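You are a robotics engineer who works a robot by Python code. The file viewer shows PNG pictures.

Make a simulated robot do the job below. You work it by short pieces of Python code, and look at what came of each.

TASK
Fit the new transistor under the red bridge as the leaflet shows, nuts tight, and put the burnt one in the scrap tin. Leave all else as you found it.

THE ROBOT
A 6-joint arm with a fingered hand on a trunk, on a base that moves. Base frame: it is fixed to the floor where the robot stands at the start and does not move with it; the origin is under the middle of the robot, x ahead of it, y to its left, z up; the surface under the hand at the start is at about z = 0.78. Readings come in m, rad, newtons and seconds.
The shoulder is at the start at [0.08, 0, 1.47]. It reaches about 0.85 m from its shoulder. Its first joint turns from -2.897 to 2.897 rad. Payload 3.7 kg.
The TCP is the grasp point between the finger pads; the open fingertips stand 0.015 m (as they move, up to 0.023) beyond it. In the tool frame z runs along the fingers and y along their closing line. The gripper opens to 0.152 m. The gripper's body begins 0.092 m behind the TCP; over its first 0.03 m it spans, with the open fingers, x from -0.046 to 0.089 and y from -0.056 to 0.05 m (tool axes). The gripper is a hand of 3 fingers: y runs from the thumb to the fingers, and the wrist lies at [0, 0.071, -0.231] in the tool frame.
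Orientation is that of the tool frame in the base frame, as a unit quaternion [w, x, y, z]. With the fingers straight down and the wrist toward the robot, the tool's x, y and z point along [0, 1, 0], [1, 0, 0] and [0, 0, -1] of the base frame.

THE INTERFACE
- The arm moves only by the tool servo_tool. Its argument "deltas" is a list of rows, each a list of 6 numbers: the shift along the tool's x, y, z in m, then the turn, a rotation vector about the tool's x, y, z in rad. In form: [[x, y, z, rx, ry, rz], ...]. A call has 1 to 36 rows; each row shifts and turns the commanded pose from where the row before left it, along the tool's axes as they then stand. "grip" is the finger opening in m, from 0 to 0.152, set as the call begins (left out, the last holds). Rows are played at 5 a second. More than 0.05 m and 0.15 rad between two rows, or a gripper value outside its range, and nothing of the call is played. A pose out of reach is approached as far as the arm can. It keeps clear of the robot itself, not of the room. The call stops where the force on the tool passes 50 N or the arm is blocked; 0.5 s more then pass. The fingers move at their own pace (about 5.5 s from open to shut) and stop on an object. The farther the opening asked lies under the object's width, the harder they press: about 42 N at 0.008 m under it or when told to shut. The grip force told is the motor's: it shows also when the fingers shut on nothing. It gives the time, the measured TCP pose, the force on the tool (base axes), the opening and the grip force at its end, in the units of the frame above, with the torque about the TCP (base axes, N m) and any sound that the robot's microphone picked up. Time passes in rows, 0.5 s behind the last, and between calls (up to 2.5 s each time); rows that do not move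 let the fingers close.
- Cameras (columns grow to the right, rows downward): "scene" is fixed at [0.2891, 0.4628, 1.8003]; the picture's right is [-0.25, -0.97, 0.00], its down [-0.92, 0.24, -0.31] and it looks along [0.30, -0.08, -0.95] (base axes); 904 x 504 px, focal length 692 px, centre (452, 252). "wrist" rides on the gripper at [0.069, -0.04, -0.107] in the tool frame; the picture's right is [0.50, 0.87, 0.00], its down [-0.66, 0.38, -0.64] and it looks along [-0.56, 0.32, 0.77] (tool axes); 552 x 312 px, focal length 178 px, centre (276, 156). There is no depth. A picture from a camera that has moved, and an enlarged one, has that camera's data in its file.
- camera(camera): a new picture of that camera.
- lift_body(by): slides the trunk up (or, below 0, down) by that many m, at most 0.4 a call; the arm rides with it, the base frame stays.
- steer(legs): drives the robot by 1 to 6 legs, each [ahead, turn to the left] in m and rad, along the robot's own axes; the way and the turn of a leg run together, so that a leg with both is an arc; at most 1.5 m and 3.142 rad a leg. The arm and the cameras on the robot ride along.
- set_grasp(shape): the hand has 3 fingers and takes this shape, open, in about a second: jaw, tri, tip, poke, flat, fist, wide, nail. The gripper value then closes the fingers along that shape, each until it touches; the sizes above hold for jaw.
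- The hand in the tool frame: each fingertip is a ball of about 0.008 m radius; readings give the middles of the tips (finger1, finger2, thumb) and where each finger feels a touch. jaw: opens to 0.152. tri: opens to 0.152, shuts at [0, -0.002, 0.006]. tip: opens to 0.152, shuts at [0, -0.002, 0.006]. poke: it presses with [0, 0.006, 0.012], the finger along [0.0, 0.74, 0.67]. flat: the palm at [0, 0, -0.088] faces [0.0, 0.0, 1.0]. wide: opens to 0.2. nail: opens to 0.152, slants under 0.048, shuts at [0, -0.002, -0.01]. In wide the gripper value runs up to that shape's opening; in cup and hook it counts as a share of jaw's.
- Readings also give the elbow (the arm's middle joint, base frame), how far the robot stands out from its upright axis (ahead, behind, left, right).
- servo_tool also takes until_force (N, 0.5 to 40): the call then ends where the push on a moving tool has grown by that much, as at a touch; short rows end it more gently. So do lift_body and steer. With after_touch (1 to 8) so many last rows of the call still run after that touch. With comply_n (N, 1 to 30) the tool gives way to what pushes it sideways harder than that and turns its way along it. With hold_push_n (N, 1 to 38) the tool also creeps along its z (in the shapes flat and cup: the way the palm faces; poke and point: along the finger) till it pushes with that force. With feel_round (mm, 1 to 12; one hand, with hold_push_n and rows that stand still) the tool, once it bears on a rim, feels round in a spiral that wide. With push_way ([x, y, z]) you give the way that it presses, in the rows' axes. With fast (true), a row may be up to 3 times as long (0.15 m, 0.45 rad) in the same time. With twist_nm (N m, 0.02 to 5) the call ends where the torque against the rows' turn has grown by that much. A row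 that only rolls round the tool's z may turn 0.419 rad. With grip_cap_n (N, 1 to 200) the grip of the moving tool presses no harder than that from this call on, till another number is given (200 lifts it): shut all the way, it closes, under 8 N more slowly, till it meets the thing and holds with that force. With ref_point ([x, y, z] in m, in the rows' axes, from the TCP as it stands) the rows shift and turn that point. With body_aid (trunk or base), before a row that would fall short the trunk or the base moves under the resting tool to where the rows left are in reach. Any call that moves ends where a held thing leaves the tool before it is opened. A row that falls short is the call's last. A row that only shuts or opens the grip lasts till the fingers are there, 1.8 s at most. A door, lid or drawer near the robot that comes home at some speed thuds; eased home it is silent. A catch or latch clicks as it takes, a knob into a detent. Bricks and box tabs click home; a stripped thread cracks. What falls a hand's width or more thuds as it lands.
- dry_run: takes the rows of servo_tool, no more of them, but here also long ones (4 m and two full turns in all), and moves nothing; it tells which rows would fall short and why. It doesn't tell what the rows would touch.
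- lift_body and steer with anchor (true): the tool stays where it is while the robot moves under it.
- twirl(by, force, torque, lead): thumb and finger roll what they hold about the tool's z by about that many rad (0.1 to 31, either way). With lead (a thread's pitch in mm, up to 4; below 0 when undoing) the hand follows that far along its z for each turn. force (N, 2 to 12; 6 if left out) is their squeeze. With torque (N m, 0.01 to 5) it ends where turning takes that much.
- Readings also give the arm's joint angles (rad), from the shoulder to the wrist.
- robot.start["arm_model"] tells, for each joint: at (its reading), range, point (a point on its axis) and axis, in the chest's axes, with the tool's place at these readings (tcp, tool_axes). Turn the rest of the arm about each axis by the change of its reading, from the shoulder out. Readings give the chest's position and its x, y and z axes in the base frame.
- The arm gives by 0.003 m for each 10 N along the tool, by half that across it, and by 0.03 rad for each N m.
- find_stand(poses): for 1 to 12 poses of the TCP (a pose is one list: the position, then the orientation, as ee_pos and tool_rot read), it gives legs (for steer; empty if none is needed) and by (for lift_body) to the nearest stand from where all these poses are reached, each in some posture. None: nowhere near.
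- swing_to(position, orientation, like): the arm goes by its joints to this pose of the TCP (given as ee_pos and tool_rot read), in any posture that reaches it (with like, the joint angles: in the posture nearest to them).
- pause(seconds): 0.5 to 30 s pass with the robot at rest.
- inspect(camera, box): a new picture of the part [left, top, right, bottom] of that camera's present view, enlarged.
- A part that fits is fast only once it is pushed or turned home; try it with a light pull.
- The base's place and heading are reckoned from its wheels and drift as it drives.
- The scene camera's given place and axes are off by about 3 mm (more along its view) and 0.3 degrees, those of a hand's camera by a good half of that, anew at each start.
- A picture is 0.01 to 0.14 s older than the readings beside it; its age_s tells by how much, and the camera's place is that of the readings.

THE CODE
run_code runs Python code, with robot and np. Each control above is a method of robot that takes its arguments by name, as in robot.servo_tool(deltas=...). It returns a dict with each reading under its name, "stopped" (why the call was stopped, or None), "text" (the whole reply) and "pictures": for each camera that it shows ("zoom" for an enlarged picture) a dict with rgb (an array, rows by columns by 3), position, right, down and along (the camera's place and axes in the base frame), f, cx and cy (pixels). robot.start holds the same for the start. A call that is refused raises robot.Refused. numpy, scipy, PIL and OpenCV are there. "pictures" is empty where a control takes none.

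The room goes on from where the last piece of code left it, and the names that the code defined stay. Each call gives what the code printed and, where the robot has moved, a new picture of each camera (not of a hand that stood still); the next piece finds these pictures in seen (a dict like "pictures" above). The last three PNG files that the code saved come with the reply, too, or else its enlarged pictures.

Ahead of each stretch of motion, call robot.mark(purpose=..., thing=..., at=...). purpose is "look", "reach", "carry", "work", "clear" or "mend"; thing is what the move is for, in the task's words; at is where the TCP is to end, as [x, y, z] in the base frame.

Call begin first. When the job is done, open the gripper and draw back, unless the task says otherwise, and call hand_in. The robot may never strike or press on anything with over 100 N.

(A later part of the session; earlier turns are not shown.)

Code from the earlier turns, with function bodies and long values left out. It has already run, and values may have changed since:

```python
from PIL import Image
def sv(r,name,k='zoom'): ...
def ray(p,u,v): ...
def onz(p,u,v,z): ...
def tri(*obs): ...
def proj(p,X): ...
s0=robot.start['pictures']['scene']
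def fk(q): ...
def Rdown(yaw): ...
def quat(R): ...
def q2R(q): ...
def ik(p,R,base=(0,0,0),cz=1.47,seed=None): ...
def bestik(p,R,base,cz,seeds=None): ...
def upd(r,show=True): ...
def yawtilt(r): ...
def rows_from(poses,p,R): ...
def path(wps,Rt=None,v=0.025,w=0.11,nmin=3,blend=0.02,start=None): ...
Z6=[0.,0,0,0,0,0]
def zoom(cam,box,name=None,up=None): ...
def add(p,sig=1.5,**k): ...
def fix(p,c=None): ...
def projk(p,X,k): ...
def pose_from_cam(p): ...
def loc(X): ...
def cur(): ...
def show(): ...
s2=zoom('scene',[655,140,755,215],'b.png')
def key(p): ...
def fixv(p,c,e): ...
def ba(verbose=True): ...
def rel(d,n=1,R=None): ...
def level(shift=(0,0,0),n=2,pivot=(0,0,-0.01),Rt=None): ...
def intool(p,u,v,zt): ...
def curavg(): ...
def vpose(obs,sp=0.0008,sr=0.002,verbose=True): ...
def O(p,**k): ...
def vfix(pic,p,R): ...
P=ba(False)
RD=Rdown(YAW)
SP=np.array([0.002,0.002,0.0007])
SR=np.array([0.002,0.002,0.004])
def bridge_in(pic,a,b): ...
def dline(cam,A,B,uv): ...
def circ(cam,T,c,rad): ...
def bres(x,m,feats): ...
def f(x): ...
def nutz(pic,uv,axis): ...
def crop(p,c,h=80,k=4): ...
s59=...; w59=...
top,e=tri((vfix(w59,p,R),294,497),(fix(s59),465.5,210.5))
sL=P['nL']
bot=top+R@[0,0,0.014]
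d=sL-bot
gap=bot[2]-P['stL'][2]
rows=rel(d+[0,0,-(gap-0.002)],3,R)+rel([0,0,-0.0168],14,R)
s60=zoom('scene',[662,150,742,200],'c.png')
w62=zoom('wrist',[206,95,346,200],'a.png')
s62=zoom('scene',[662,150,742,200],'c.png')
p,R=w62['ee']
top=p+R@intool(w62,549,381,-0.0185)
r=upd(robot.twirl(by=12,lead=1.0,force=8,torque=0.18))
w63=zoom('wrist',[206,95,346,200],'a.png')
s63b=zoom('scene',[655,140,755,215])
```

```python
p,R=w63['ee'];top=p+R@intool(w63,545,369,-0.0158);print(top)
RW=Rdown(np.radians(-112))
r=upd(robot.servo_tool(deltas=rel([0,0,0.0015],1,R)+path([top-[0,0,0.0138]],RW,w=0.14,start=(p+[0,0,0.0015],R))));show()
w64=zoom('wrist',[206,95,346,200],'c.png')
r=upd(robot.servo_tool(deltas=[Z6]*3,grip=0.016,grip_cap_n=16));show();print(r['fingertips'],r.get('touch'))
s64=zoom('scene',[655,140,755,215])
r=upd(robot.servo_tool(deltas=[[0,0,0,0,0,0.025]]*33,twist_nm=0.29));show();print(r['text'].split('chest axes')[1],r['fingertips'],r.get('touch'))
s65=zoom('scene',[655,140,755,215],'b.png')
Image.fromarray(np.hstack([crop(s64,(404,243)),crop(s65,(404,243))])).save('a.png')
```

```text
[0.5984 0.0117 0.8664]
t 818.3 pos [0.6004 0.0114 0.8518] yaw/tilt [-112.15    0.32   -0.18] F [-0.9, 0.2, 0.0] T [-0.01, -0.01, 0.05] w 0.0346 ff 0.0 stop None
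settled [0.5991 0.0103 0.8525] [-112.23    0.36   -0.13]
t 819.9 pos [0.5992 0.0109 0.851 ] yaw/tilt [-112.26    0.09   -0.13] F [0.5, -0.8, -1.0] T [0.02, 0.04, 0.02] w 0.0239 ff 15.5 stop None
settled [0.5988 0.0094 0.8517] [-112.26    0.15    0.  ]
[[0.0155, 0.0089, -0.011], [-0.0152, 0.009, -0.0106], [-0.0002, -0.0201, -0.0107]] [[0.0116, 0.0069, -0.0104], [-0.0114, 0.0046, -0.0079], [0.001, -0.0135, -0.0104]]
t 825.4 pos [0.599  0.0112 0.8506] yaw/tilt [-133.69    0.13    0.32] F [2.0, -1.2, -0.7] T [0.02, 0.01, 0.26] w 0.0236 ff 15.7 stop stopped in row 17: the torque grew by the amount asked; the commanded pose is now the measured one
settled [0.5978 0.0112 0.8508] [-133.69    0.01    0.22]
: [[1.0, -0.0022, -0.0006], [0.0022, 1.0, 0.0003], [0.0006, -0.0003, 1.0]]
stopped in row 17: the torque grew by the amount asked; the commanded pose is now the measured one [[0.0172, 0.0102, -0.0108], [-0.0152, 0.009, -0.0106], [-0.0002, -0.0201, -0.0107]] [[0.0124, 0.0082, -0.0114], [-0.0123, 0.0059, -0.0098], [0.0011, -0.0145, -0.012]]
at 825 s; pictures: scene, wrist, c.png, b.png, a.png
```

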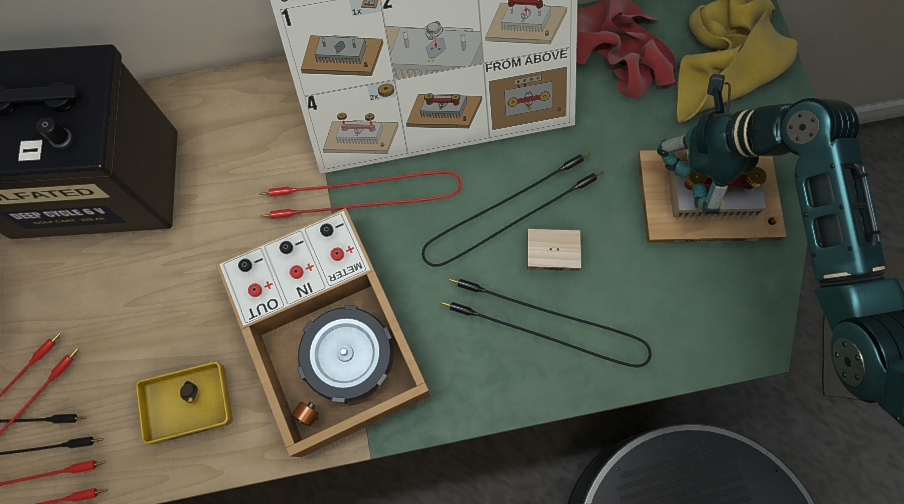

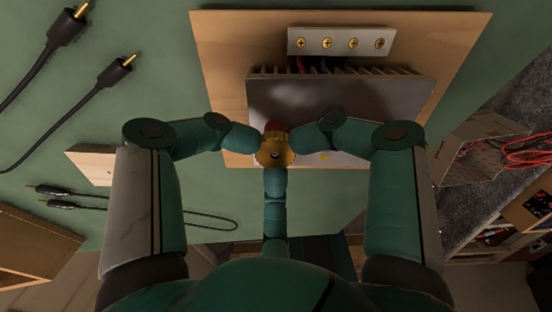

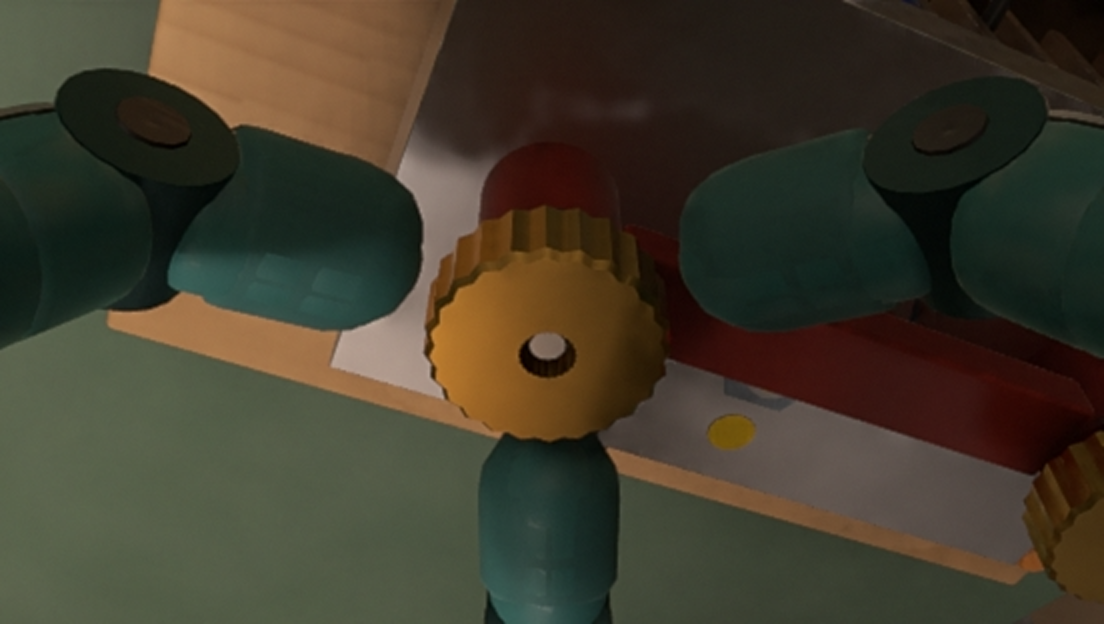

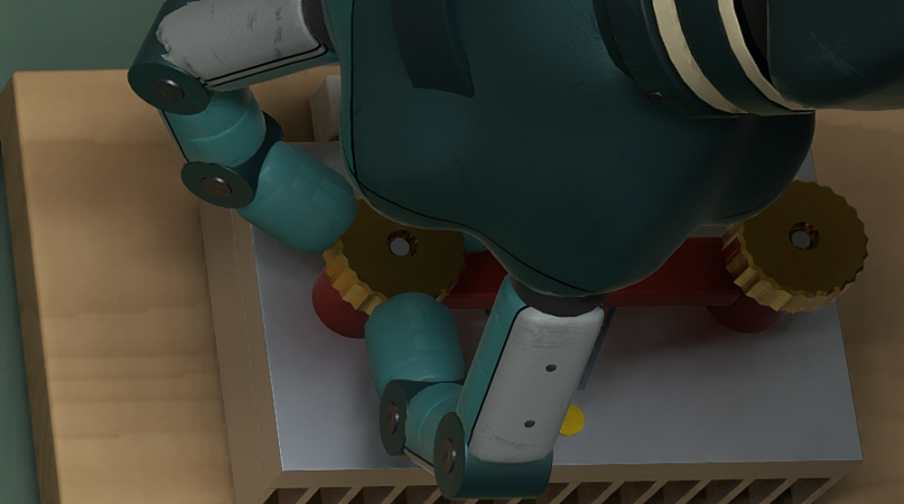

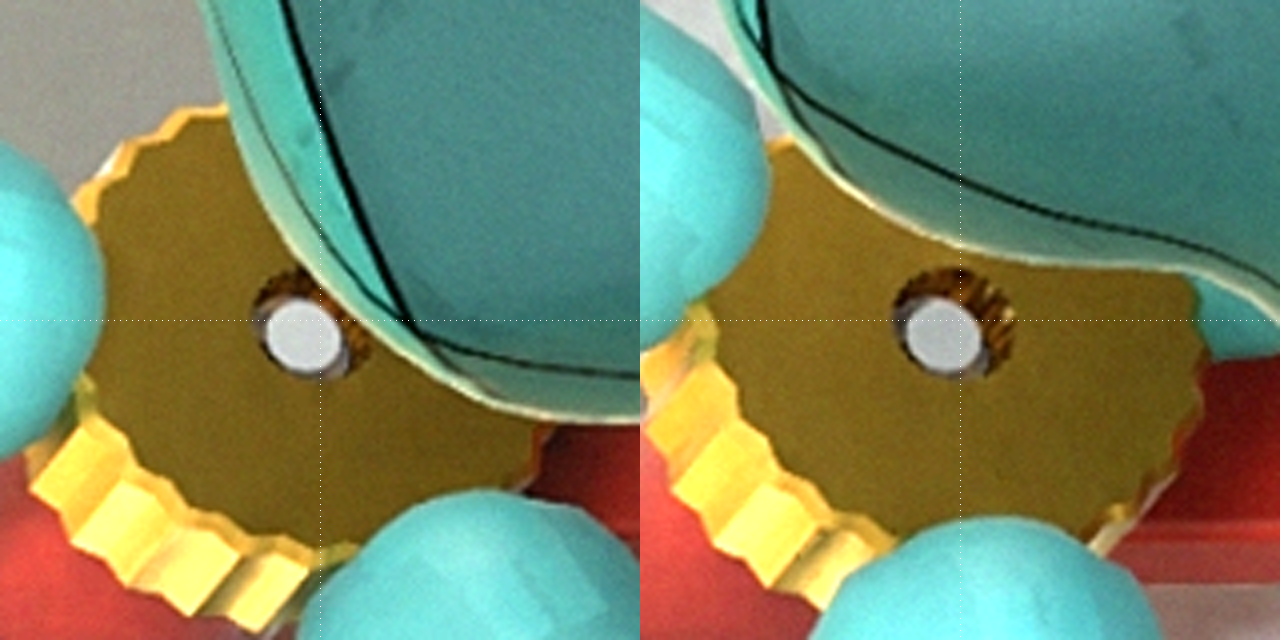

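```python
end=np.array([0.48,-0.03,0.95])
robot.mark(purpose='clear',thing='left nut',at=end.tolist())
r=upd(robot.servo_tool(deltas=[Z6],grip=0.042))
p,R=curavg()
r=upd(robot.servo_tool(deltas=path([p+[0,0,0.05]],RD,v=0.02,start=(p,R))))
p,R=curavg();rows=path([[p[0]-0.015,p[1],0.935],end],RD,v=0.01,start=(p,R));print(robot.dry_run(deltas=rows)['text'])
r=upd(robot.servo_tool(deltas=rows,grip=0.152));print(r['text'].split('chest axes')[1])
sF=zoom('scene',[660,150,780,225],'a.png')
sT=zoom('scene',[120,350,250,460],'b.png')
sN=robot.camera(camera='scene')['pictures']['scene']['rgb'].astype(float);s00=s0['rgb'].astype(float)
sN*=np.median(s00)/np.median(sN)
Image.fromarray(np.clip(np.abs(sN-s00)*3,0,255).astype('u1')).save('c.png')
```

```text
t 826.5 pos [0.5988 0.0118 0.8507] yaw/tilt [-134.2     0.04    0.11] F [0.3, 0.2, -0.8] T [0.01, -0.04, 0.01] w 0.0459 ff 0.1 stop None
t 827.7 pos [0.5972 0.01   0.9003] yaw/tilt [-133.79    0.19    0.17] F [0.3, 0.8, -0.1] T [0.0, -0.01, -0.02] w 0.0398 ff 0.0 stop None
every row is in reach
fingertips at the last pose, as now bent (base frame): [[0.489, -0.057, 0.961], [0.454, -0.022, 0.961], [0.501, -0.008, 0.96]]
t 831.8 pos [ 0.4823 -0.0286  0.9478] yaw/tilt [-133.79    0.28   -0.23] F [1.1, -0.6, 0.0] T [-0.07, 0.0, 0.02] w 0.1508 ff 0.1 stop None
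: [[1.0, -0.0023, 0.0], [0.0023, 1.0, 0.0], [0.0, 0.0, 1.0]]
at 832 s; pictures: scene, wrist, a.png, b.png, c.png
```

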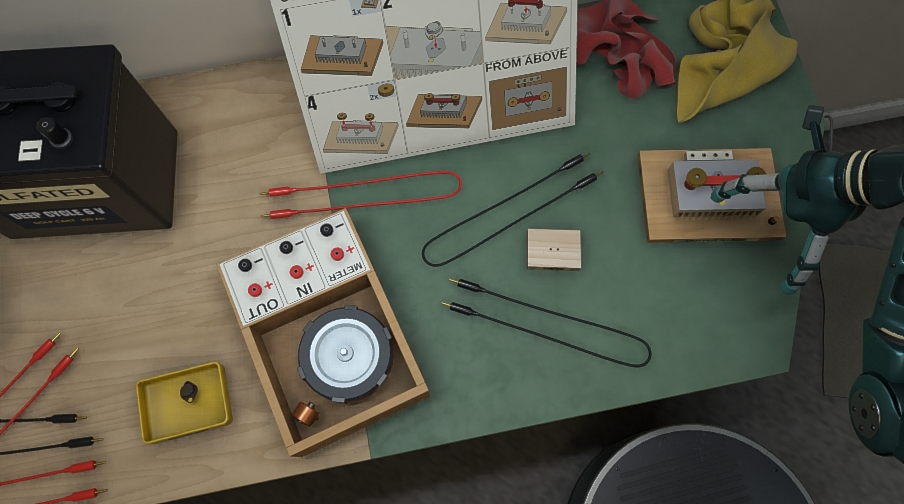

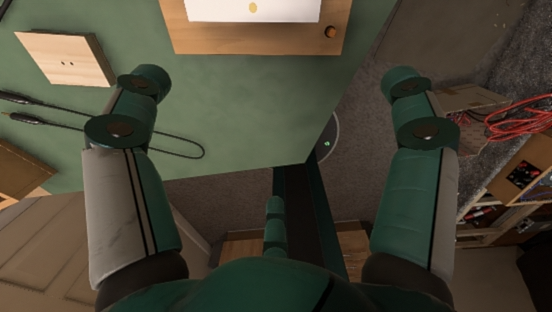

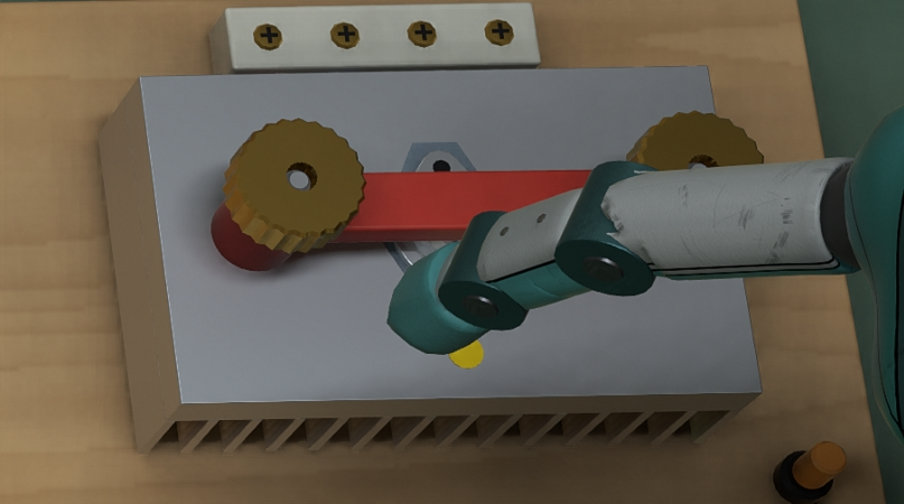

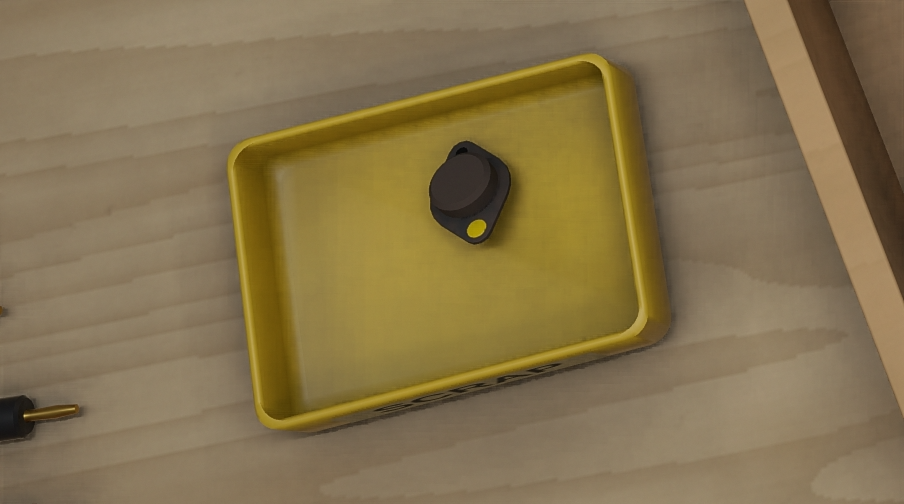

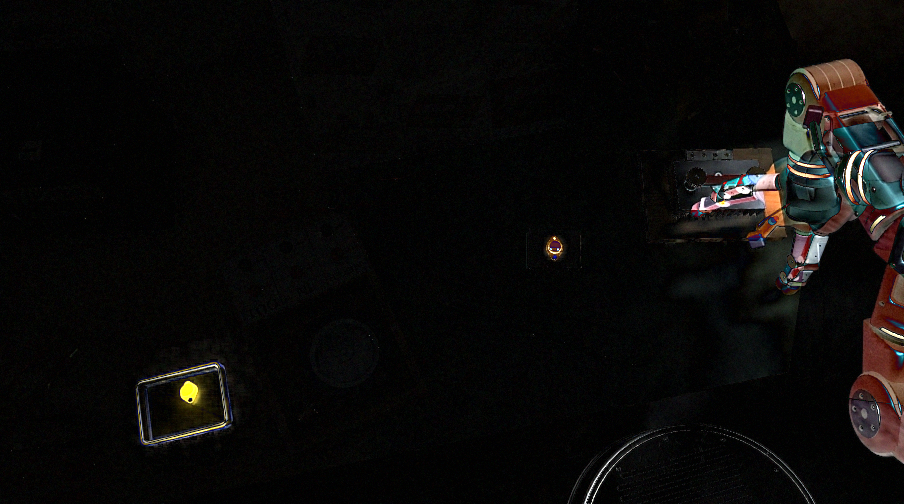

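Request:
hand_in()

```text
Handed in.
```

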